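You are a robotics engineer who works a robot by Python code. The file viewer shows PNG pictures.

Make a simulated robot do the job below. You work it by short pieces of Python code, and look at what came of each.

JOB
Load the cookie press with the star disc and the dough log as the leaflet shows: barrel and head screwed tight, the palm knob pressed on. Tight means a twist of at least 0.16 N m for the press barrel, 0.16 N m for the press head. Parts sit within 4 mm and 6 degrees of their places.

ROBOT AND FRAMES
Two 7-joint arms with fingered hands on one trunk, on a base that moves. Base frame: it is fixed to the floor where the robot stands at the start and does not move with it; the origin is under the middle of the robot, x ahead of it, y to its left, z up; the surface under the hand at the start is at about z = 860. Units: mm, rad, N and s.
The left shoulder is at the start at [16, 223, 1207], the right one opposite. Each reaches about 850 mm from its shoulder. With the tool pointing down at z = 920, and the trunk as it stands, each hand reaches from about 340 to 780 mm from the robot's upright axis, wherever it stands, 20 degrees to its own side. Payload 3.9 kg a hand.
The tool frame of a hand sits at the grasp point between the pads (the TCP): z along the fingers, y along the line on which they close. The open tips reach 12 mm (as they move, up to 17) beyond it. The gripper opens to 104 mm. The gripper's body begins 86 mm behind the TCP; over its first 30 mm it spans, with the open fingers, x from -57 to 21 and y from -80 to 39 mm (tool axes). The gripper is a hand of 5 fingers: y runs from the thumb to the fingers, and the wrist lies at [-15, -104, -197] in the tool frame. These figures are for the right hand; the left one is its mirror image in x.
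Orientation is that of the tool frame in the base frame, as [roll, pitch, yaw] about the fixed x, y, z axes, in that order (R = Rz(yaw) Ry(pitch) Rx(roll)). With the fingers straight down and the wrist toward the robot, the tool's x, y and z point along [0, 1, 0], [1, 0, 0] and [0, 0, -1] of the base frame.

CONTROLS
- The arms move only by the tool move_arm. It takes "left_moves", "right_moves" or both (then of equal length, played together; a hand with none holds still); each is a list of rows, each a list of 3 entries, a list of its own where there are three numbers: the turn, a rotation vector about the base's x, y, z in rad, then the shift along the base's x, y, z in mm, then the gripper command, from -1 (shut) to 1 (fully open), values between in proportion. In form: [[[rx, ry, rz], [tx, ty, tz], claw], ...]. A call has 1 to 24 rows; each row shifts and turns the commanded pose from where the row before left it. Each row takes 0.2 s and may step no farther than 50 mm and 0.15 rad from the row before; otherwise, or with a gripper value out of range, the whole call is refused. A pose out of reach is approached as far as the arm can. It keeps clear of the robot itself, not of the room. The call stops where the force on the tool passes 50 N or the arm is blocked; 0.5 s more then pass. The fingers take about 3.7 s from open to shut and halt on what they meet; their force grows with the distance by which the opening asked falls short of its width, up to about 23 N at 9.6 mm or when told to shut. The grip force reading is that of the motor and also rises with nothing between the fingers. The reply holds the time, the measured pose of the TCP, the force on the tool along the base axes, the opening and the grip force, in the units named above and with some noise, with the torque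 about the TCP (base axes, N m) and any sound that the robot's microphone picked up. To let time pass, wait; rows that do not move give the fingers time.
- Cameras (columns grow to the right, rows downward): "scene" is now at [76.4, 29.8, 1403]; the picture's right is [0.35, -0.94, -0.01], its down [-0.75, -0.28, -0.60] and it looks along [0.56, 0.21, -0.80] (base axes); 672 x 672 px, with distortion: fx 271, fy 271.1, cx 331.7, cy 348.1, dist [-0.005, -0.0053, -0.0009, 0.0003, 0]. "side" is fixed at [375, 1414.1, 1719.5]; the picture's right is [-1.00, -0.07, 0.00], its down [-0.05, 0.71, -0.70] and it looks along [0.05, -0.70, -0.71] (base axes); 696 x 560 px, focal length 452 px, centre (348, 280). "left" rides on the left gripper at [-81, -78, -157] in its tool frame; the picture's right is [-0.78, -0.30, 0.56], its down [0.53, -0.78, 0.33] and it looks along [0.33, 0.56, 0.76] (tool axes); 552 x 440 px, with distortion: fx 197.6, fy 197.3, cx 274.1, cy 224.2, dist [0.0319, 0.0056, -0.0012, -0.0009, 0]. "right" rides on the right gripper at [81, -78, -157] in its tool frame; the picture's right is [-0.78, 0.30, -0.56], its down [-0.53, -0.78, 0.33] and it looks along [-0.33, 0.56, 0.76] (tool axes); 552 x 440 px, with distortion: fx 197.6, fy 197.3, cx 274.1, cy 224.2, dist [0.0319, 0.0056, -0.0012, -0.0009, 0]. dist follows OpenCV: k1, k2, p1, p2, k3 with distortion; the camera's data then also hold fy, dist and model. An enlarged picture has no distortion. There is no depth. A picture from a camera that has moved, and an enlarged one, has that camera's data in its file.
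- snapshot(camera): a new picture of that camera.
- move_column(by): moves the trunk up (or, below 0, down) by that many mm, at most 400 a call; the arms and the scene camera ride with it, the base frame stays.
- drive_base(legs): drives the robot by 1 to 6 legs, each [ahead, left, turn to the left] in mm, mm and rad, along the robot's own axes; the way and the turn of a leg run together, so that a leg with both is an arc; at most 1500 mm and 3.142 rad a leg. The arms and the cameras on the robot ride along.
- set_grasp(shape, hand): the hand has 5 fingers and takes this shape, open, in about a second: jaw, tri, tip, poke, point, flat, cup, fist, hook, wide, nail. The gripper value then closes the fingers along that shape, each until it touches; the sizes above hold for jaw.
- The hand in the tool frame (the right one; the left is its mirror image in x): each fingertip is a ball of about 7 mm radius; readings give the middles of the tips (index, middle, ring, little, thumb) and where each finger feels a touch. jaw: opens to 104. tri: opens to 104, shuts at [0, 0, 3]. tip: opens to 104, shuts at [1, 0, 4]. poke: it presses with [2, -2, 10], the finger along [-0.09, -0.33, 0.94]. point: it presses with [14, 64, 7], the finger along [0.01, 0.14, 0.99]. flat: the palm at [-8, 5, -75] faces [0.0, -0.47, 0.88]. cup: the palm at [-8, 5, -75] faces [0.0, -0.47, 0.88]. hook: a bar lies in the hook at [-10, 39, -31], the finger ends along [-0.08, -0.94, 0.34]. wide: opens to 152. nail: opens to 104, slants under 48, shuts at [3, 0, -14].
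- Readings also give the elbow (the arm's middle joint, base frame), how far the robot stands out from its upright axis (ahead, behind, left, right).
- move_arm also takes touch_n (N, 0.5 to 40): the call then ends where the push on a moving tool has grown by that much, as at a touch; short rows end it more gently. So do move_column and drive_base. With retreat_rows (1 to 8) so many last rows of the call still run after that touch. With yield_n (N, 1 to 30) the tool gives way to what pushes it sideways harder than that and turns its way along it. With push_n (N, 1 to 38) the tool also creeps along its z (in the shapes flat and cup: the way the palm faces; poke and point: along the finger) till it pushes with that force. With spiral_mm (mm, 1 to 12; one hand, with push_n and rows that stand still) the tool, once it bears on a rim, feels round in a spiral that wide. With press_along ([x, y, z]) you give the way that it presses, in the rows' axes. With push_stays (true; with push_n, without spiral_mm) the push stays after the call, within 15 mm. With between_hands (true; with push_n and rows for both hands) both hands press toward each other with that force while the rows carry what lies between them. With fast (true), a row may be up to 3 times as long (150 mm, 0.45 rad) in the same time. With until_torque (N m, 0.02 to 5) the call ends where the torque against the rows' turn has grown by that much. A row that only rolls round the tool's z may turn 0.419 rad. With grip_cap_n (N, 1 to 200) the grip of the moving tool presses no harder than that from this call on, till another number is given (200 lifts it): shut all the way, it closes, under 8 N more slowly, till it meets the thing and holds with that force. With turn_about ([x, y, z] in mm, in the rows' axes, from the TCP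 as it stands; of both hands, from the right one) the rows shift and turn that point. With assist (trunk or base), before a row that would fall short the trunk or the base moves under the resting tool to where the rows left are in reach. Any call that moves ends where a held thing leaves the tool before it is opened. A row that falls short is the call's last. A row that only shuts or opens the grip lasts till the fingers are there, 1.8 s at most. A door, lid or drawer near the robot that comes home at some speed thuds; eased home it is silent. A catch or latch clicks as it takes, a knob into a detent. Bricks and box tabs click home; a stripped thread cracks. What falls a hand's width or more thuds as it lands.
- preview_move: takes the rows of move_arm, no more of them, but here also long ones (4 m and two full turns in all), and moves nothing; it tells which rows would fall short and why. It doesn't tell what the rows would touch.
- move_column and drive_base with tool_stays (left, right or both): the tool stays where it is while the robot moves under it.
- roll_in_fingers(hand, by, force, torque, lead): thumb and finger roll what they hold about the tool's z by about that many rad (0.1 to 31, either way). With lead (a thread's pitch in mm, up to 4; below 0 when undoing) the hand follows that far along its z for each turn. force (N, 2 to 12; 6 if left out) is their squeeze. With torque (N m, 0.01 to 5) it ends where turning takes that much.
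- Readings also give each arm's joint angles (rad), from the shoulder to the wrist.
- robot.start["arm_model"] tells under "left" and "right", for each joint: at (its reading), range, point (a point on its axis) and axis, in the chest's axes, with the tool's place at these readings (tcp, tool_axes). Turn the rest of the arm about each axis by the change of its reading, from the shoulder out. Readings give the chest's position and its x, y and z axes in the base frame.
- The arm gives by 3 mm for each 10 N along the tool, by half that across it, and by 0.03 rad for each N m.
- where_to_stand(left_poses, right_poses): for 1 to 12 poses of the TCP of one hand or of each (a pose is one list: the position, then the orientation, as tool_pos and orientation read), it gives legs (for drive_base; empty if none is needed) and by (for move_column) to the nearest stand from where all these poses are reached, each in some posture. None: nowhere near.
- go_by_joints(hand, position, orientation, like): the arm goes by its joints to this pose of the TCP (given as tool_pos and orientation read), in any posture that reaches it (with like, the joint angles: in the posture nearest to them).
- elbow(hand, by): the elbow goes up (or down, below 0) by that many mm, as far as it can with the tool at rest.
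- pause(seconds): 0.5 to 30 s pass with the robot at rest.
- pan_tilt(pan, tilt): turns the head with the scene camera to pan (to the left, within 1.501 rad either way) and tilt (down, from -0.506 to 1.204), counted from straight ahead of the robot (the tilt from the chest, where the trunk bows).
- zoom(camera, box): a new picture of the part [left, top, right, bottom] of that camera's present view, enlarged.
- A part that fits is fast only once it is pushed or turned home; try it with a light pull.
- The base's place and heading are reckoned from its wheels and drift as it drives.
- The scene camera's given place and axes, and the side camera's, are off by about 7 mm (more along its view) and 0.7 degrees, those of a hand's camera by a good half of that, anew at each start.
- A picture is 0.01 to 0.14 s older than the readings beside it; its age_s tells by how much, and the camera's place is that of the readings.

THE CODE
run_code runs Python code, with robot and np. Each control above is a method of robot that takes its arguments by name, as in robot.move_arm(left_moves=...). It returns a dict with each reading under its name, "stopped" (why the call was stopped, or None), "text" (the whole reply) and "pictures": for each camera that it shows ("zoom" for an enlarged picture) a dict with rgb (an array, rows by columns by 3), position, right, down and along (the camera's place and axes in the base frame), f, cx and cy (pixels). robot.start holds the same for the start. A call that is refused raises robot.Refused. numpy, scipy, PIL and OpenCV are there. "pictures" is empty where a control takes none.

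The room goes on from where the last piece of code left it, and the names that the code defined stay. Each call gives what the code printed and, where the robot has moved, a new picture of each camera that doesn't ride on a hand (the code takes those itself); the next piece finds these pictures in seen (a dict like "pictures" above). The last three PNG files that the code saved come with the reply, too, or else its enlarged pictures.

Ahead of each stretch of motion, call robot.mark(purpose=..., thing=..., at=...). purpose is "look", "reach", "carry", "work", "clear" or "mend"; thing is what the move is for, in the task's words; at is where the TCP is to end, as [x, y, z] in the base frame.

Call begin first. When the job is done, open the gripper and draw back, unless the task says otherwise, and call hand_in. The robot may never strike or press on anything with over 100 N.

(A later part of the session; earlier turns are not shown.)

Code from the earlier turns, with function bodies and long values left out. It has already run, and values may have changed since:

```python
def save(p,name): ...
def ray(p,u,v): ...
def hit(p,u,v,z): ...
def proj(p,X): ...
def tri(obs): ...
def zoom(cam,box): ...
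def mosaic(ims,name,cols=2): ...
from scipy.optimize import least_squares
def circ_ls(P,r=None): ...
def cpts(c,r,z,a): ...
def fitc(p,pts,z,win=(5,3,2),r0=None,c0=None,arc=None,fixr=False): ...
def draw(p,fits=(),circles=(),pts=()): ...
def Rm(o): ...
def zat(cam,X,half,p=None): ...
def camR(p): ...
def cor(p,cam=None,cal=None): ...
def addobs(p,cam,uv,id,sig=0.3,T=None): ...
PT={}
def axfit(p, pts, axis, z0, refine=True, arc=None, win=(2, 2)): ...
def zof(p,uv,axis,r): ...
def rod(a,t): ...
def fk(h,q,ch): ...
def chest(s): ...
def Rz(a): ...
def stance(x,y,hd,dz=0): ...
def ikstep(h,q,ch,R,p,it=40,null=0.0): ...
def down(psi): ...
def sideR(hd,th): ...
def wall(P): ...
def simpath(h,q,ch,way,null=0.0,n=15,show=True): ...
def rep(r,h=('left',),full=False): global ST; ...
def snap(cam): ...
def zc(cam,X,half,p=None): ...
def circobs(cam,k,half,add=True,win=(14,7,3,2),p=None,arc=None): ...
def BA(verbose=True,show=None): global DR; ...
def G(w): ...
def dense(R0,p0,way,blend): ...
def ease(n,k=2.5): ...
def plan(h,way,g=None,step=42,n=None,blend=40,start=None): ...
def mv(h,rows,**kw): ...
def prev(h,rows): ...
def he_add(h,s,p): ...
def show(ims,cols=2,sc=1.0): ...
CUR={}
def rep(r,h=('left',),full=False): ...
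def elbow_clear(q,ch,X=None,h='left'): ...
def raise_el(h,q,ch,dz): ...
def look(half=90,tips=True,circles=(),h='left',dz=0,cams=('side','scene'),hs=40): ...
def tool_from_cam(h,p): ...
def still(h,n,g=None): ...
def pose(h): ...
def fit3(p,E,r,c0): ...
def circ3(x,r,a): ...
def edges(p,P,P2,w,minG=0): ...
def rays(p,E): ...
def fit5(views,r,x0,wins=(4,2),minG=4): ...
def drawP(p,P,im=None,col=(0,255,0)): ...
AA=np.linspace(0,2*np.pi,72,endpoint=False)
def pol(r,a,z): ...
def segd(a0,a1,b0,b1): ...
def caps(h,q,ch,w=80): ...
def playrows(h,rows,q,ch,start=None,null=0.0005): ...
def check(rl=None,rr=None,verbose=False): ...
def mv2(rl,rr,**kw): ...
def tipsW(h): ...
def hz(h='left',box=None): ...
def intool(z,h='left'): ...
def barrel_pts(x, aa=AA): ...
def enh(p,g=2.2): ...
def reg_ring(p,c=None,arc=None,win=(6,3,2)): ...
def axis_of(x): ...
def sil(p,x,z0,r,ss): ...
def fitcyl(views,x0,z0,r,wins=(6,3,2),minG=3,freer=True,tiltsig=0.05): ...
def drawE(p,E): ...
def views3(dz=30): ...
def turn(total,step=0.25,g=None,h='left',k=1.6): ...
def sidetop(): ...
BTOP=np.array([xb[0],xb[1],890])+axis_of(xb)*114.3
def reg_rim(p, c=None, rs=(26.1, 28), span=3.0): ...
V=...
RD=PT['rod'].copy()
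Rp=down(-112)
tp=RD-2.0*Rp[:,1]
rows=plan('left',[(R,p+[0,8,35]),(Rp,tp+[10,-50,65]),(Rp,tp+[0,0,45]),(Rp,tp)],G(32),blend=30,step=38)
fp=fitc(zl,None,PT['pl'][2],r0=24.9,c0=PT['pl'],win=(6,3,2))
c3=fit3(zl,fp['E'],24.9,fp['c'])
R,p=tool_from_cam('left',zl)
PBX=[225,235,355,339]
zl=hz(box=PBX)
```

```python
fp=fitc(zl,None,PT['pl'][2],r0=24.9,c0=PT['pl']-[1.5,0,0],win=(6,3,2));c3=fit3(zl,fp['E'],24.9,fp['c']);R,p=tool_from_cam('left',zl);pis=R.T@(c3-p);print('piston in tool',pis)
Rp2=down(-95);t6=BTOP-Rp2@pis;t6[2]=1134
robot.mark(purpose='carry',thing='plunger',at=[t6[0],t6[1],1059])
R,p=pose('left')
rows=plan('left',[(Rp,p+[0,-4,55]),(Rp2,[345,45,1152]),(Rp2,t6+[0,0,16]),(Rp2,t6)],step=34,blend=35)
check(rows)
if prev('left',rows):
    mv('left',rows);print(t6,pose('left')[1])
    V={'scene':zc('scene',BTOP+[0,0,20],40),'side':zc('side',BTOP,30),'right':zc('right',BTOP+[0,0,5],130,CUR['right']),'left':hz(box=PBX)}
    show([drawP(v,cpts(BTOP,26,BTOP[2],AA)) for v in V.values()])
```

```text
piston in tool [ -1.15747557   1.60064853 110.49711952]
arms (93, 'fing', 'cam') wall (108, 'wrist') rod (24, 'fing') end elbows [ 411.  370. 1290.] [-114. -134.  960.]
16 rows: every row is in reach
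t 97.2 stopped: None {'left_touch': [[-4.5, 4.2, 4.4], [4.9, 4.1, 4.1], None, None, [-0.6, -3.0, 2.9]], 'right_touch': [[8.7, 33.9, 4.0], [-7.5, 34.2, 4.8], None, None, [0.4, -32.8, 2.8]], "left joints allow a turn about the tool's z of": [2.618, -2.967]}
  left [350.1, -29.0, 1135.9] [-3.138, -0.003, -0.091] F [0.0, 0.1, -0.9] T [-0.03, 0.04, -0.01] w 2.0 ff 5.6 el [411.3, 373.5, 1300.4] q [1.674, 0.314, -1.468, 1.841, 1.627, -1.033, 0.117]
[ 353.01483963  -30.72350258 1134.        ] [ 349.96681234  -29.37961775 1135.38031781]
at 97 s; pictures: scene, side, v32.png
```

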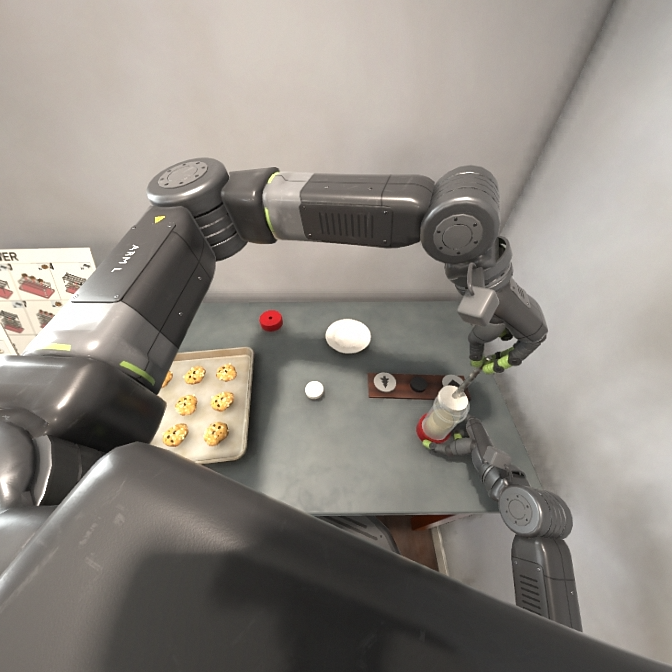

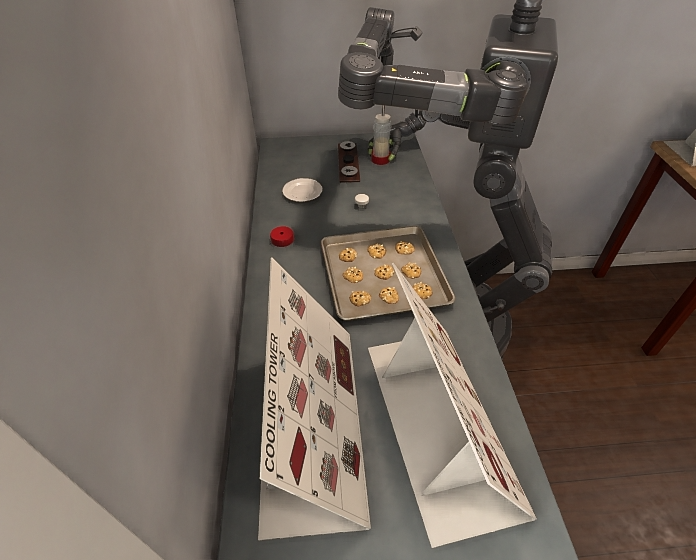

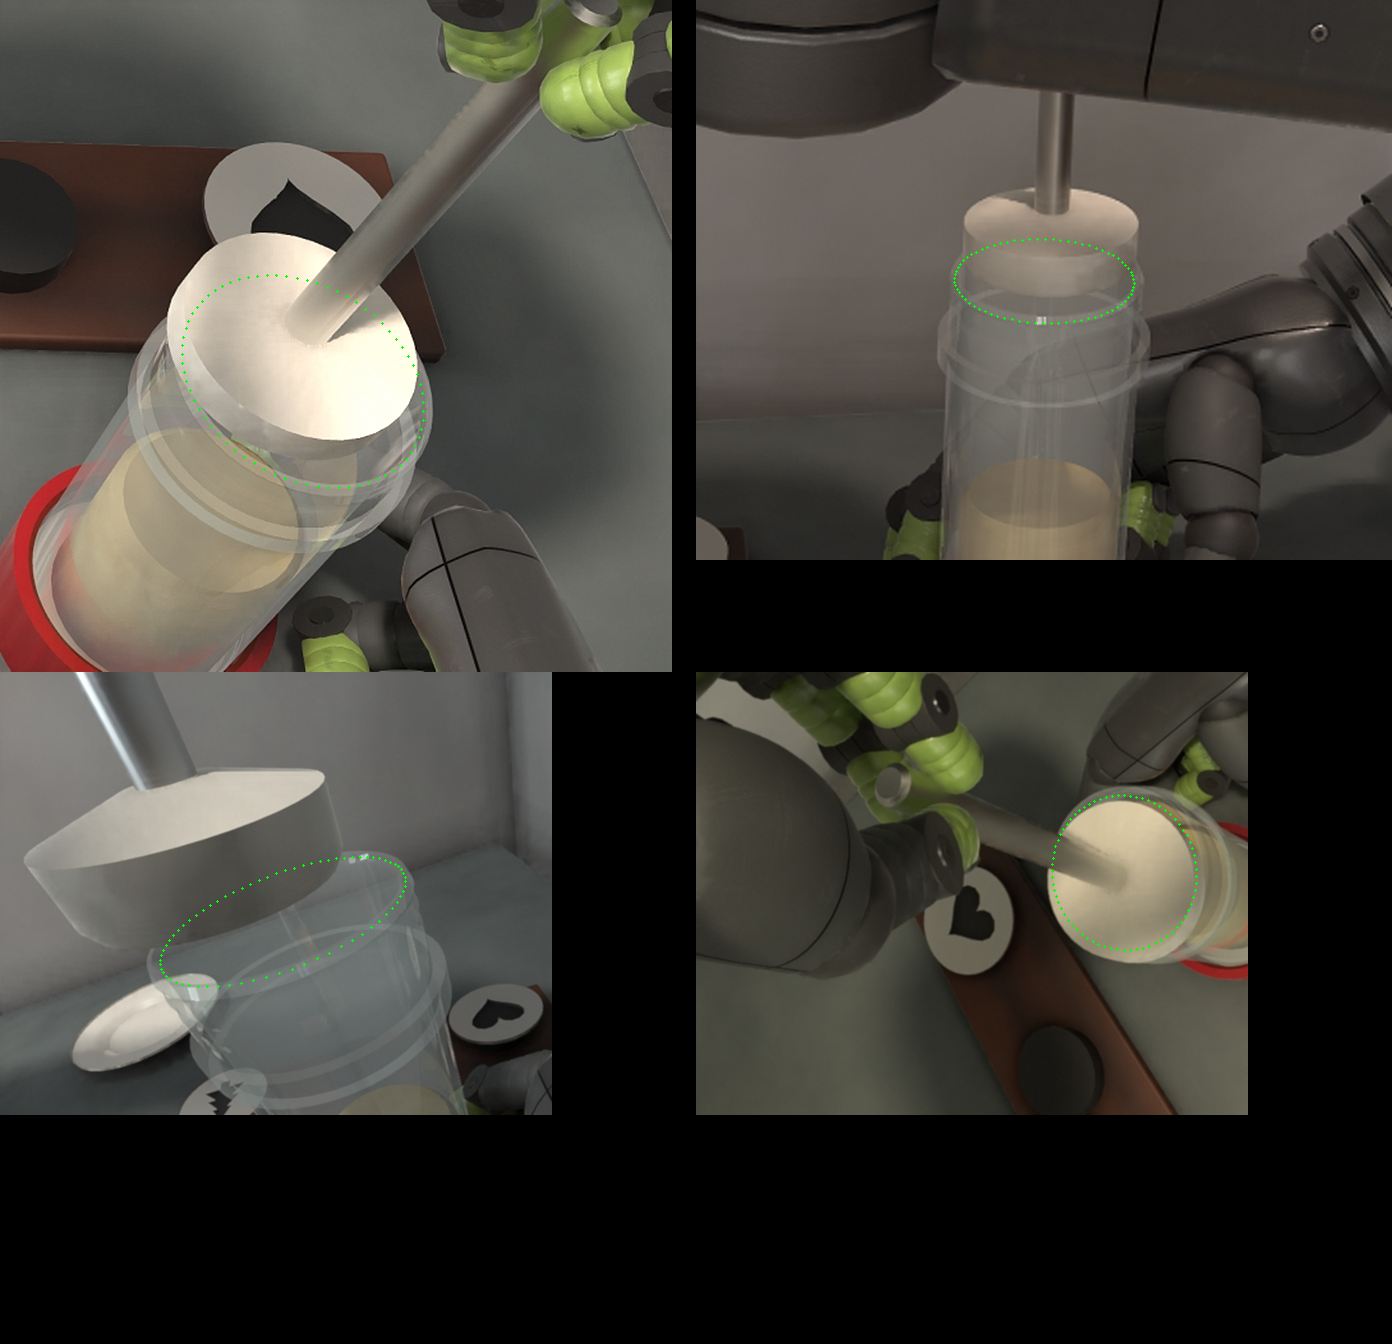

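```python
Vr={k:reg_rim(V[k]) for k in('scene','side','left')}
fa=fitc(Vr['scene'],[(180,300),(255,233),(417,350),(335,440),(230,392)],1024.7,win=(4,2,2));fb=fitc(Vr['side'],[(268,222),(442,226),(355,263),(310,191),(400,194)],1024.7,win=(3,2,2))
fc=fitc(Vr['left'],[(351,205),(424,128),(499,206),(425,286)],1024.7,win=(3,2,2))
for f in(fa,fb,fc): print(f['c'].round(2),round(f['r'],2),f['n'])
X,res=tri([(f['p'],*f['uv']) for f in(fa,fb,fc)]);print(X,res,X-BTOP)
vs=[(Vr['scene'],(15,85)),(Vr['side'],(8,35))]
x,Es=fitcyl(vs,np.array([X[0],X[1],0,0]),1024.7,5,wins=(5,3,2));print(x[:2]-BTOP[:2])
show([draw(f['p'],[f],circles=[(BTOP,26),(BTOP,28)]) for f in(fa,fb,fc)])
```

```text
rim in scene [ 0.6 -0.2  0. ] 799.0
 rim in side [-0.4 -1.6  0. ] 382.0
 rim in left [0.2 2.6 0. ] 553.0
[ 350.13  -23.71 1024.7 ] 24.94 99
[ 351.55  -25.09 1024.7 ] 24.11 57
[ 348.43  -27.27 1024.7 ] 24.88 86
[ 350.4009418   -26.04507273 1023.70292036] [np.float64(1.8730256308478765), np.float64(1.230546319740747), np.float64(2.2722938966685806)] [-1.32132108  6.17210679 19.40358386]
 cyl [350.91 -25.27] tilt deg [2.78 0.91] r 4.89 inl 101 101
[-0.81315099  6.94770499]
at 97 s; pictures: v33.png
```

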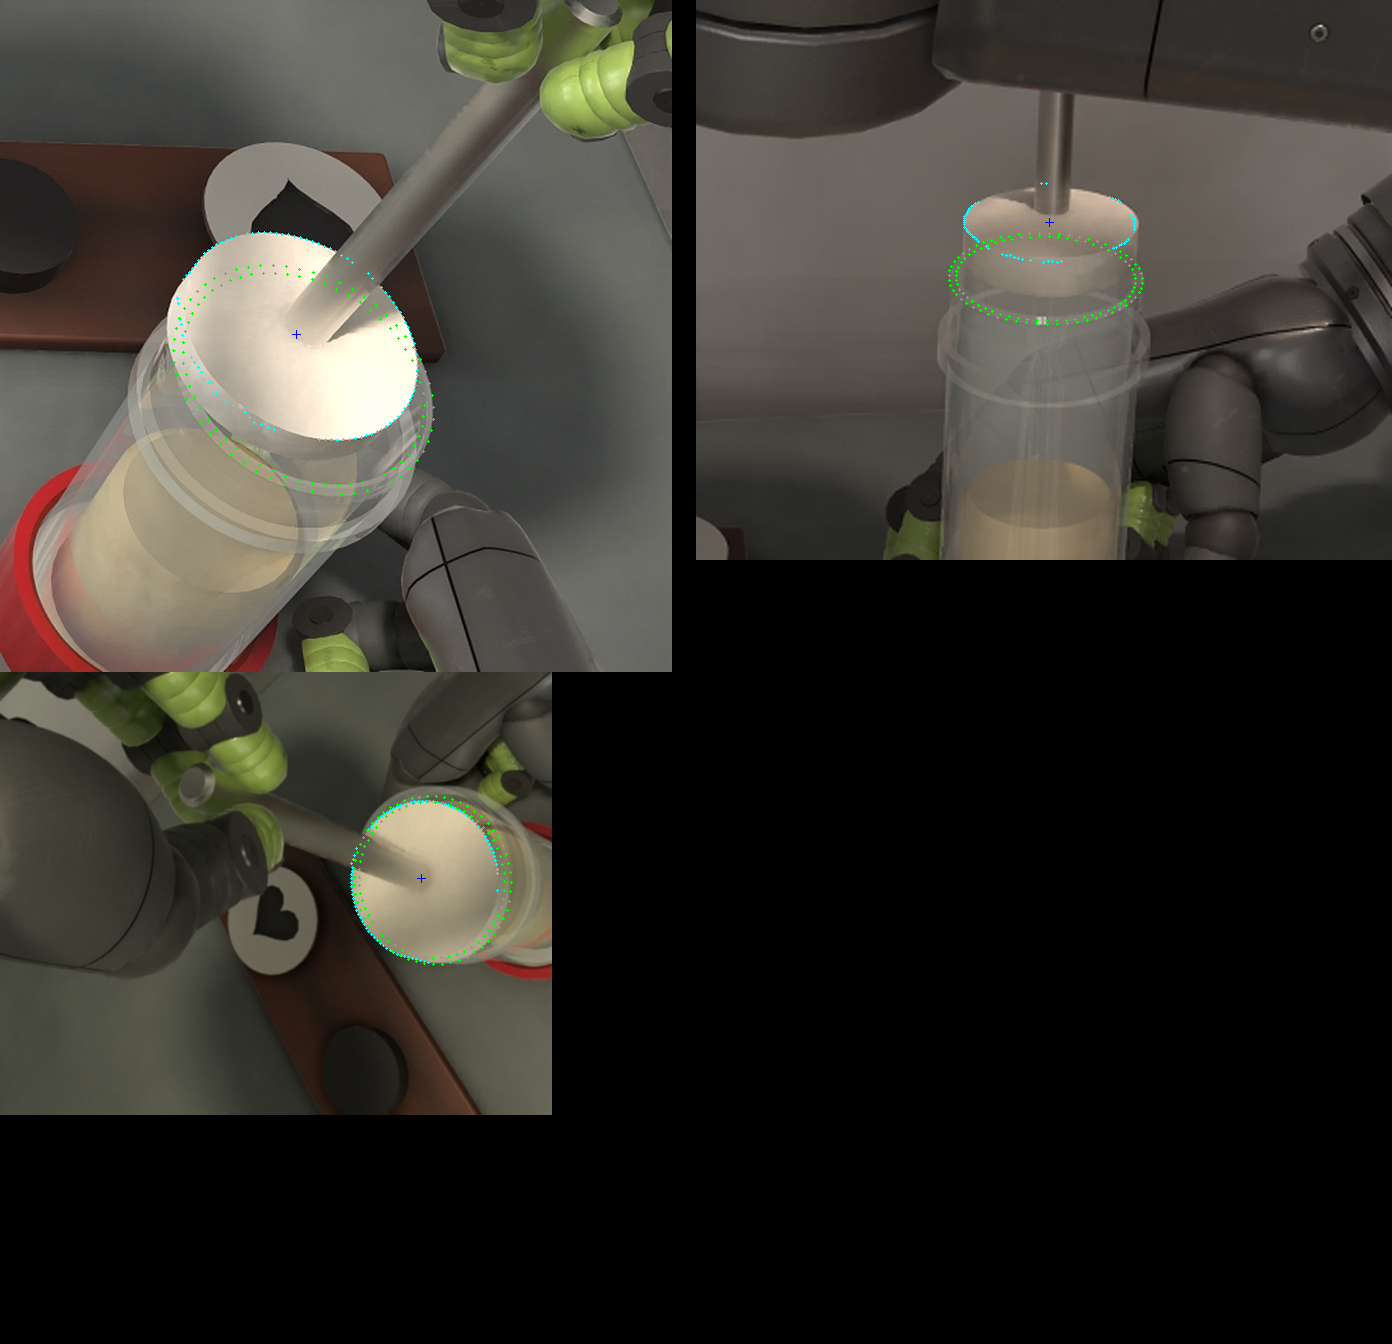

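```python
def lateral(p,x,z0,r,s0,s1,wins=(8,3,2),minG=2.5):
    # lateral offset (at z0) and slope of a cylinder's axis as seen in one view
    c=np.array([x[0],x[1],z0]);v=c-p['position'];e=np.array([-v[1],v[0]]);e/=np.linalg.norm(e)
    def X(y): return np.array([x[0]+y[0]*e[0],x[1]+y[0]*e[1],x[2]-y[1]*e[1],x[3]+y[1]*e[0]])
    def f(y,E):
        xx=X(y);n=axis_of(xx);m=np.cross(rays(p,E),n);m/=np.linalg.norm(m,axis=1)[:,None]
        return np.r_[np.abs(m@(np.array([xx[0],xx[1],z0])-p['position']))-y[2],(y[2]-r)*.5,y[1]*2]
    y=np.array([0,0,r],float);ss=np.linspace(s0,s1,40)
    for w in wins:
        E=np.concatenate([edges(p,a,b,w,minG) for a,b in zip(sil(p,X(y),z0,y[2],ss),sil(p,X(y),z0,y[2],ss+.1))])
        o=least_squares(f,y,args=(E,),loss='soft_l1' if w>3 else 'cauchy',f_scale=.2,x_scale=[1,.01,1]);y=o.x
    xx=X(y);return dict(e=e,pos=xx[:2]@e,slope=axis_of(xx)[:2]@e,r=y[2],n=int((np.abs(o.fun)<.4).sum()),E=E)
def relcyl(V,xg,z0,r,rng,brng={'scene':(-85,-28),'side':(-70,-28),'right':(-100,-28)},wins=(8,3,2)):
    A=[];b=[];s=[];ims=[]
    for k,(s0,s1) in rng.items():
        p=V[k];B_=lateral(p,np.array([BTOP[0],BTOP[1],0,0]),BTOP[2],28,*brng[k],wins=(6,3,2))
        off=B_['pos']-BTOP[:2]@B_['e'];q=dict(p);q['position']=p['position']-np.r_[off*B_['e'],0]
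        O=lateral(q,xg,z0,r,s0,s1,wins=wins);A.append(O['e']);b.append(O['pos']-BTOP[:2]@O['e']);s.append(O['slope'])
        print(' ',k,'barrel off',round(off,2),'slope',round(np.degrees(B_['slope']),2),'r',round(B_['r'],2),B_['n'],'| obj',round(b[-1],2),round(np.degrees(s[-1]),2),'r',round(O['r'],2),O['n']);ims.append(drawE(p,np.r_[B_['E'],O['E']]))
    A=np.array(A);d=np.linalg.lstsq(A,b,rcond=None)[0];sl=np.linalg.lstsq(A,s,rcond=None)[0];print(' offset',d.round(2),'lean deg',np.degrees(sl).round(2),'res',(A@d-b).round(2))
    return d,sl,ims
mv('left',[[[-0.024,-0.008,0],[-0.35,-1.0,-1.5],-1]]*2)
def viewsT(): return {'scene':zc('scene',BTOP+[0,0,5],44),'side':zc('side',BTOP-[0,0,10],36),'right':zc('right',BTOP-[0,0,12],170,CUR['right']),'left':hz(box=PBX)}
V=viewsT();d,sl,ims=relcyl(V,np.array([BTOP[0],BTOP[1],0,0]),1012,4.9,{'scene':(25,90),'side':(22,45),'right':(19,32)},wins=(12,4,2))
show(ims+[V['left']])
```

```text
t 98.1 stopped: None {'left_touch': [[-4.0, 3.8, 3.4], [4.2, 3.2, 3.4], None, None, [0.7, -3.0, 3.0]], 'right_touch': [[7.9, 34.0, 4.1], [-6.9, 33.6, 4.8], None, None, [0.7, -33.2, 2.0]], "left joints allow a turn about the tool's z of": [2.967, -2.967]}
  left [351.9, -31.2, 1132.6] [3.095, -0.024, -0.093] F [0.4, -0.2, -0.6] T [-0.01, 0.01, 0.0] w 2.0 ff 6.3 el [412.2, 379.2, 1292.1] q [1.653, 0.339, -1.47, 1.88, 1.576, -0.984, 0.133]
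  scene barrel off 0.15 slope 0.12 r 28.0 75 | obj 1.27 -1.16 r 5.0 80
  side barrel off -0.77 slope -0.01 r 28.07 75 | obj -2.6 2.0 r 4.9 55
  right barrel off 0.78 slope 0.13 r 28.27 77 | obj 0.32 -0.89 r 4.74 40
 offset [-1.49  1.06] lean deg [ 1.26 -1.32] res [-1.31  1.09  1.11]
at 98 s; pictures: scene, side, v34.png
```

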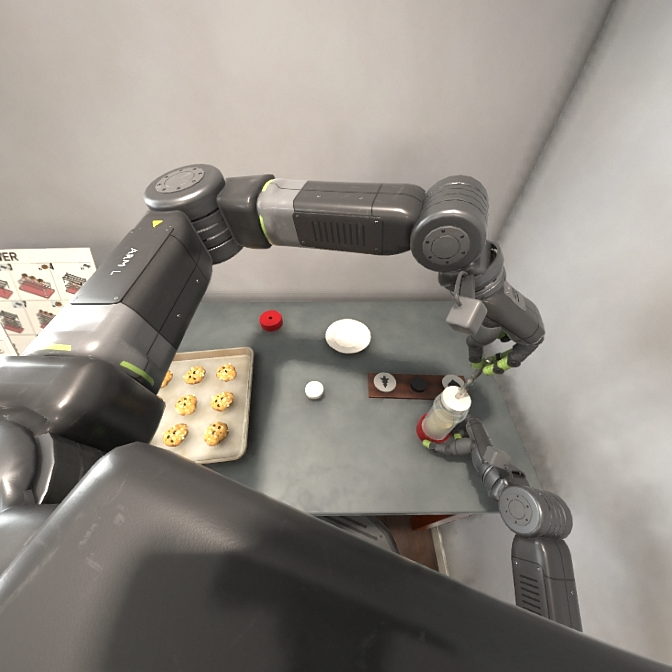

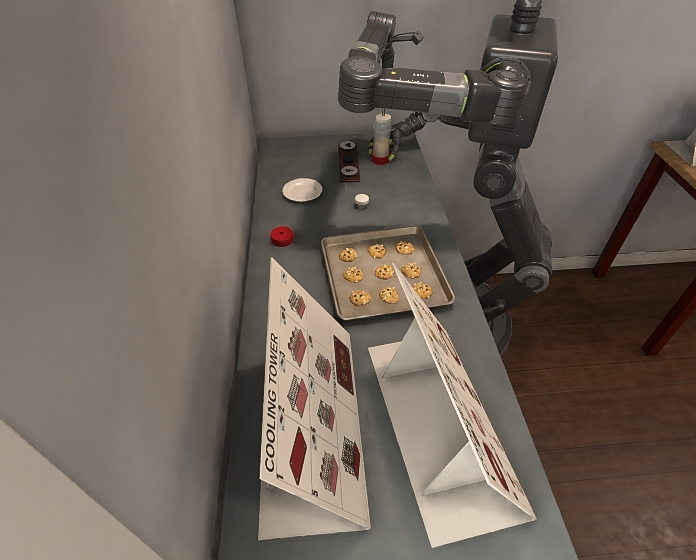

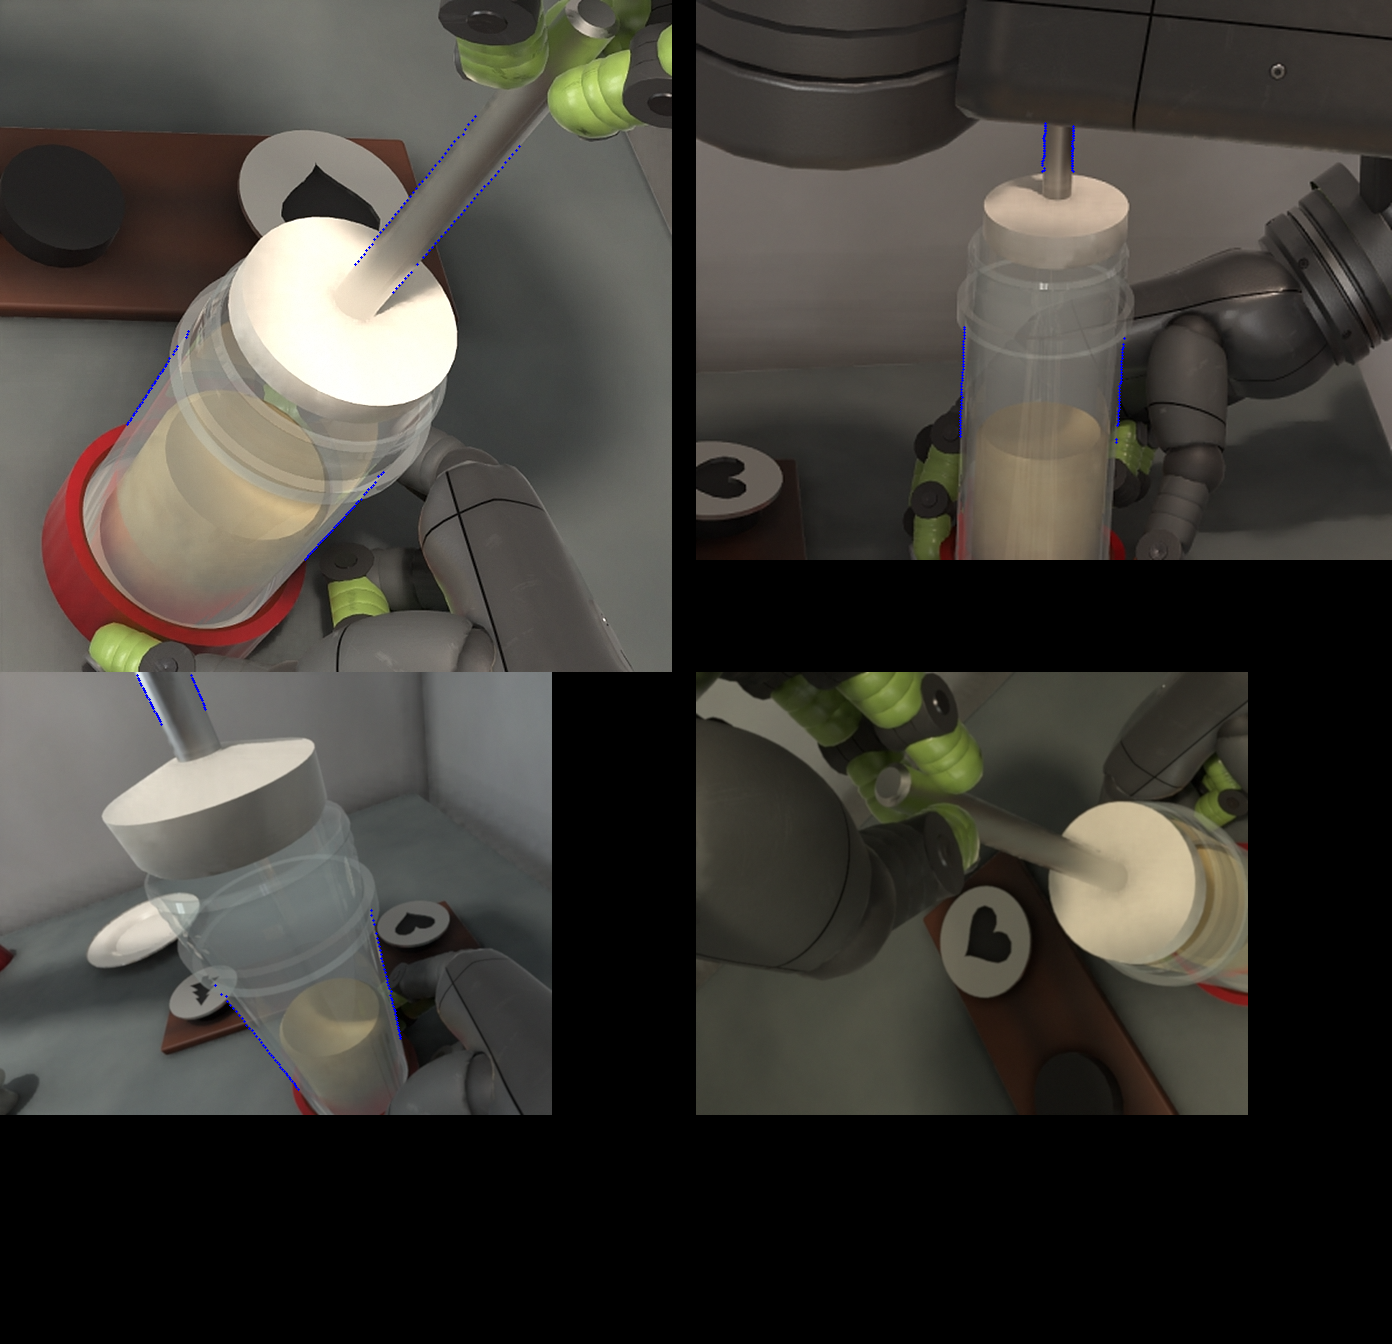

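```python
V=viewsT()
d,sl,ims=relcyl(V,np.array([BTOP[0]-1.5,BTOP[1]+1,0,0]),1015,24.95,{'scene':(-2,5),'side':(-2,5),'right':(-2,5)},wins=(6,3,2))
Vs=reg_rim(V['scene'])
fa=fitc(Vs,[(240,280),(315,217),(457,330),(382,406),(285,365)],1021.7,win=(4,2,2));print(fa['c']-BTOP,fa['r'],fit3(Vs,fa['E'],24.95,fa['c'])-BTOP)
fc=fitc(V['left'],[(352,207),(425,129),(500,208),(426,288)],1021.7,win=(3,2,2));R,p=tool_from_cam('left',V['left']);c3=fit3(V['left'],fc['E'],24.95,fc['c']);print(R.T@(c3-p),c3-BTOP,p,pose('left')[1])
show(ims+[draw(Vs,[fa],circles=[(BTOP,26),(BTOP,28)])])
```

```text
scene barrel off 0.14 slope 0.11 r 28.01 75 | obj 0.72 -1.25 r 25.4 78
  side barrel off -0.78 slope -0.02 r 28.07 75 | obj -1.79 1.27 r 24.98 70
  right barrel off 0.75 slope 0.1 r 28.28 76 | obj 0.51 -0.63 r 24.54 79
 offset [-1.16  0.84] lean deg [ 0.64 -1.12] res [-0.73  0.62  0.63]
 rim in scene [0.6 0.  0. ] 861.0
[1.09392571e-02 1.18954304e+00 1.74006635e+01] 24.907407622647533 [ 0.39073934  0.91126416 16.75394978]
[ -2.23293971  -4.93701562 110.19327532] [-0.50010672  0.91226265 17.89737416] [ 350.68293035  -31.10460994 1132.52162708] [ 351.29146518  -31.15230497 1132.56081354]
at 98 s; pictures: v35.png
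```

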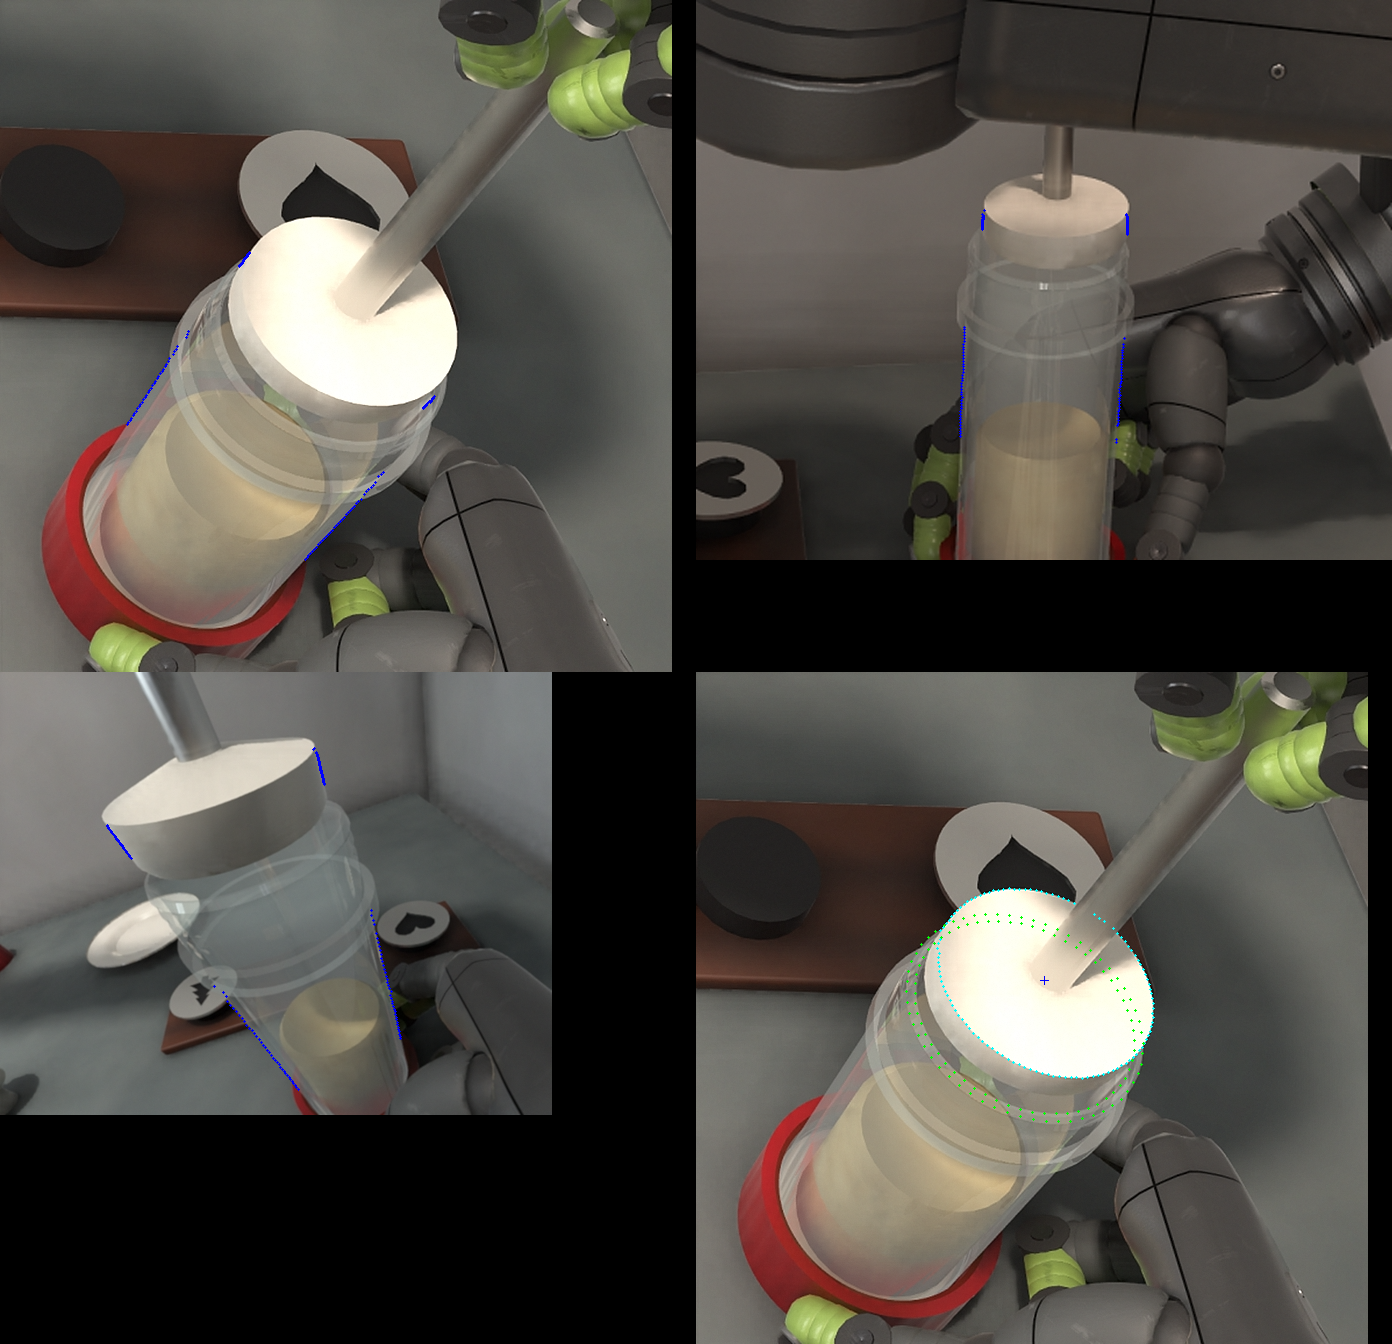

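```python
rows=[[[0,0,0],[0.4,-0.8,-1.5],-1]]+[[[0,0,0],[0,0,-2.5],-1]]*3+[[[0,0,0],[0,0,-4.8],-1]]*12+[[[0,0,0],[0,0,-2.5],-1]]*5
mv('left',rows,touch_n=2.0);print(pose('left')[1])
V={'scene':zc('scene',BTOP-[0,0,15],48),'side':zc('side',BTOP-[0,0,50],40),'right':zc('right',BTOP-[0,0,30],150,CUR['right']),'left':hz(box=PBX)};show(list(V.values()))
```

```text
t 102.8 stopped: stopped in row 21 (left hand): the force on the tool changed by as much as was asked; the commanded pose now lies on the row's line, as far along as the tool got {'left_touch': [[-3.9, 4.1, 2.9], [5.1, 3.7, 4.0], None, None, [-0.4, -2.9, 2.6]], 'right_touch': [[8.6, 33.9, 4.0], [-8.2, 33.5, 5.3], None, None, [-0.4, -33.5, 2.4]], "left joints allow a turn about the tool's z of": [2.967, -2.793], 'stopped in row 21 (left hand)': "the force on the tool changed by as much as was asked; the commanded pose now lies on the row's line, as far along as the tool got"}
  left [351.1, -31.7, 1059.6] [3.095, -0.024, -0.093] F [0.0, 0.4, 0.3] T [0.06, 0.04, 0.02] w 0.4 ff 6.0 el [412.9, 377.6, 1254.4] q [1.522, 0.339, -1.571, 1.888, 1.407, -0.885, 0.145]
[ 351.11559735  -32.44339233 1058.81713672]
at 103 s; pictures: scene, side, v36.png
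```

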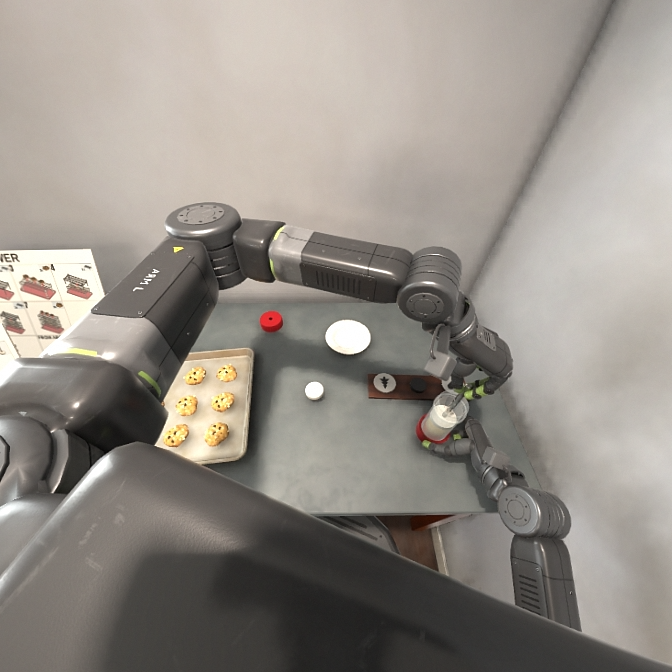

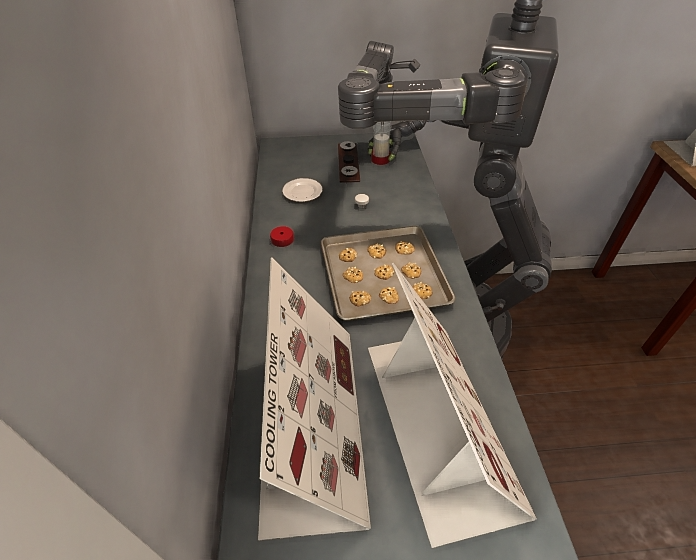

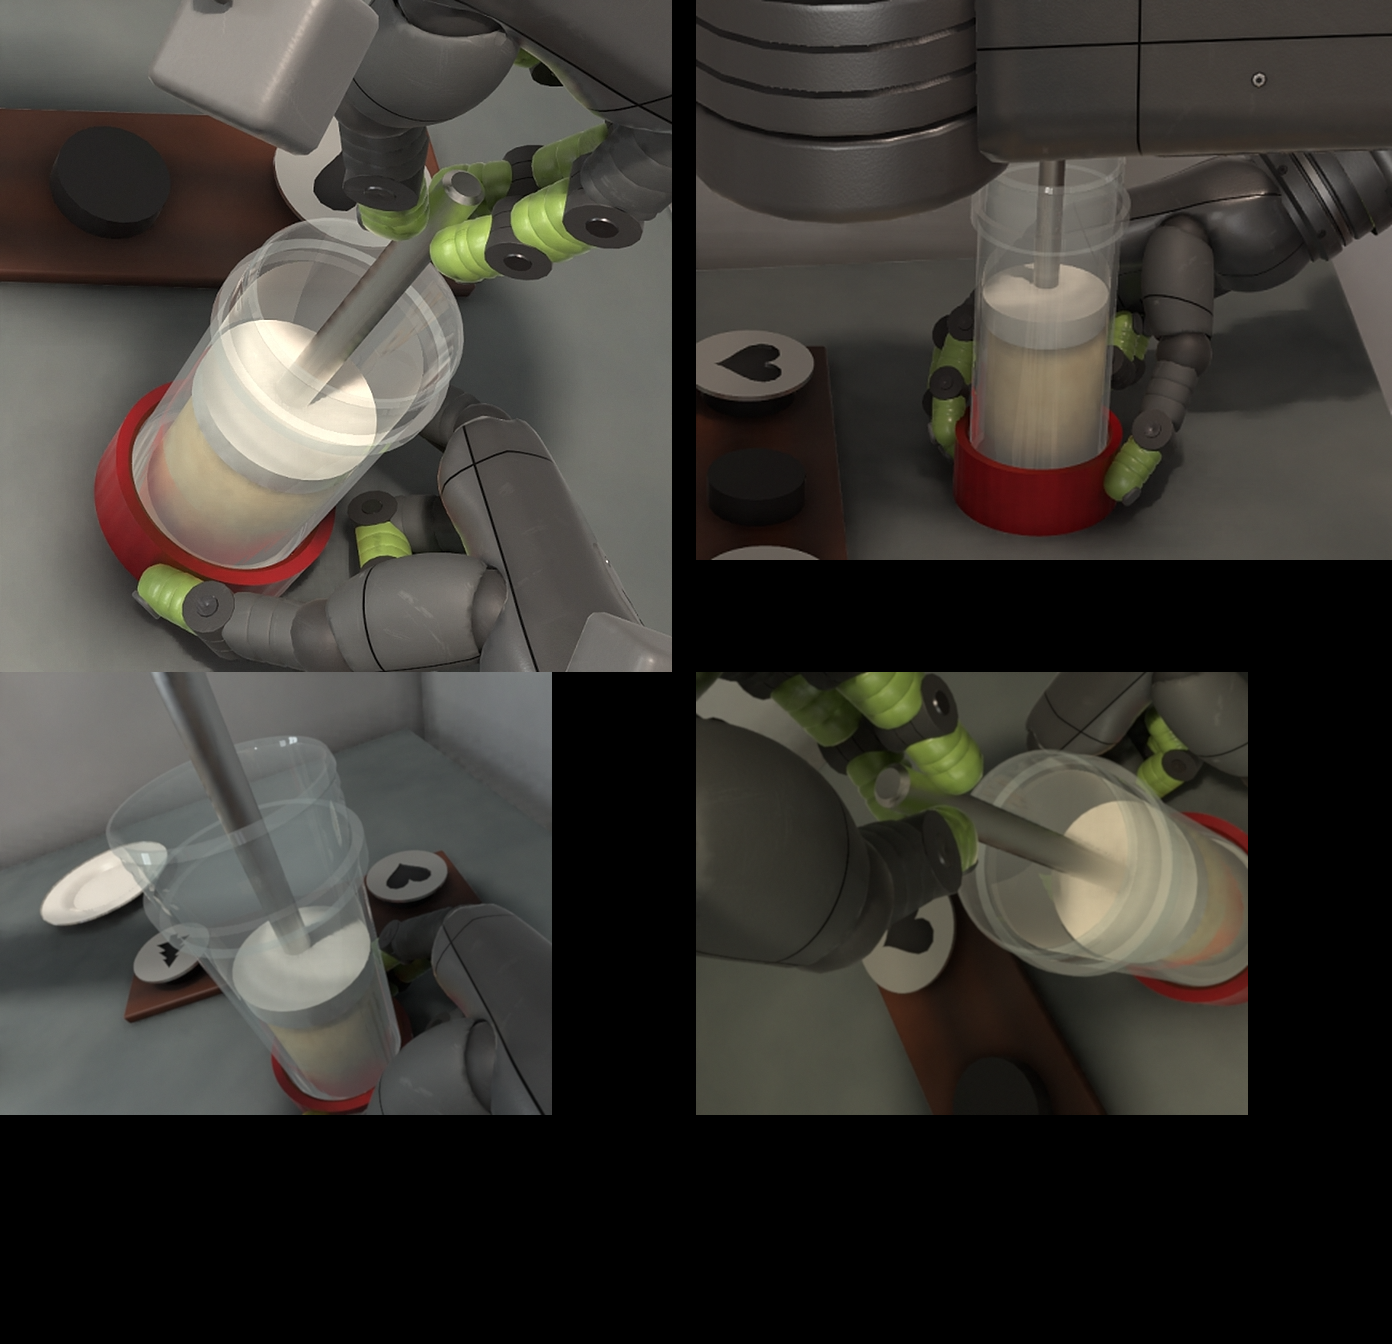

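```python
HD=PT['hole'].copy();Rk=down(-50);th=HD-0.4*Rk[:,1];th[2]=878.5
robot.mark(purpose='clear',thing='plunger',at=[352,-30,1105])
mv('left',still('left',1,G(24)))
R,p=pose('left')
rows=plan('left',[(R,p+[0,0,52]),(Rk,th+[-35,-55,110]),(Rk,th+[0,0,50]),(Rk,th+[0,0,8])],G(82),blend=28)
for r_ in rows[:3]: r_[2]=G(45)
check(rows)
robot.mark(purpose='reach',thing='press head',at=th.round(1).tolist())
if prev('left',rows):
    mv('left',rows);print(th,pose('left')[1])
    HBX=[205,205,355,325]
    zl=hz(box=HBX);fh=fitc(zl,None,HD[2],r0=32,c0=HD,win=(8,3,2));c3=fit3(zl,fh['E'],32,fh['c']);R,p=tool_from_cam('left',zl);print(c3,fh['r'],R.T@(c3-p))
    V={'scene':zc('scene',BTOP+[0,0,5],44),'side':zc('side',BTOP,40),'right':zc('right',BTOP-[0,0,12],170,CUR['right'])}
    show([draw(zl,[fh])]+list(V.values()))
```

```text
t 104.5 stopped: None {'left_mean force': [0.14, -0.01, 0.0], 'right_mean force': [-0.03, 0.37, 0.99], 'right_touch': [[8.5, 33.9, 3.6], [-7.5, 33.7, 5.8], None, None, [0.2, -33.0, 1.8]], "left joints allow a turn about the tool's z of": [2.967, -2.793]}
  left [351.1, -31.2, 1059.8] [3.095, -0.023, -0.093] F [-0.1, 0.3, -0.6] T [0.01, 0.02, 0.0] w 22.6 ff 0.0 el [412.9, 383.7, 1250.9] q [1.522, 0.34, -1.571, 1.89, 1.407, -0.887, 0.147]
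arms (65, 'fing', 'cam') wall (105, 'wrist') rod (177, 'thumb') end elbows [ 303.  593. 1194.] [-115. -138.  963.]
18 rows: every row is in reach
t 108.7 stopped: None {'right_touch': [[8.4, 34.3, 4.8], [-7.2, 34.5, 4.9], None, None, [-0.6, -32.2, 2.3]], "left joints allow a turn about the tool's z of": [0.873, -0.175]}
  left [630.2, 424.8, 887.7] [-3.14, 0.002, 0.699] F [0.3, 0.1, 0.9] T [-0.02, -0.01, 0.0] w 83.2 ff 0.1 el [304.2, 596.6, 1191.2] q [1.121, 1.059, -1.477, 1.196, 1.948, -0.688, -0.792]
[629.56152234 422.18054756 878.5       ] [629.99326183 425.09909018 886.50409667]
[629.35188148 422.48697095 882.24372467] 32.01427536226704 [-2.20216297  1.9503563   3.06620465]
at 109 s; pictures: scene, side, v37.png
```

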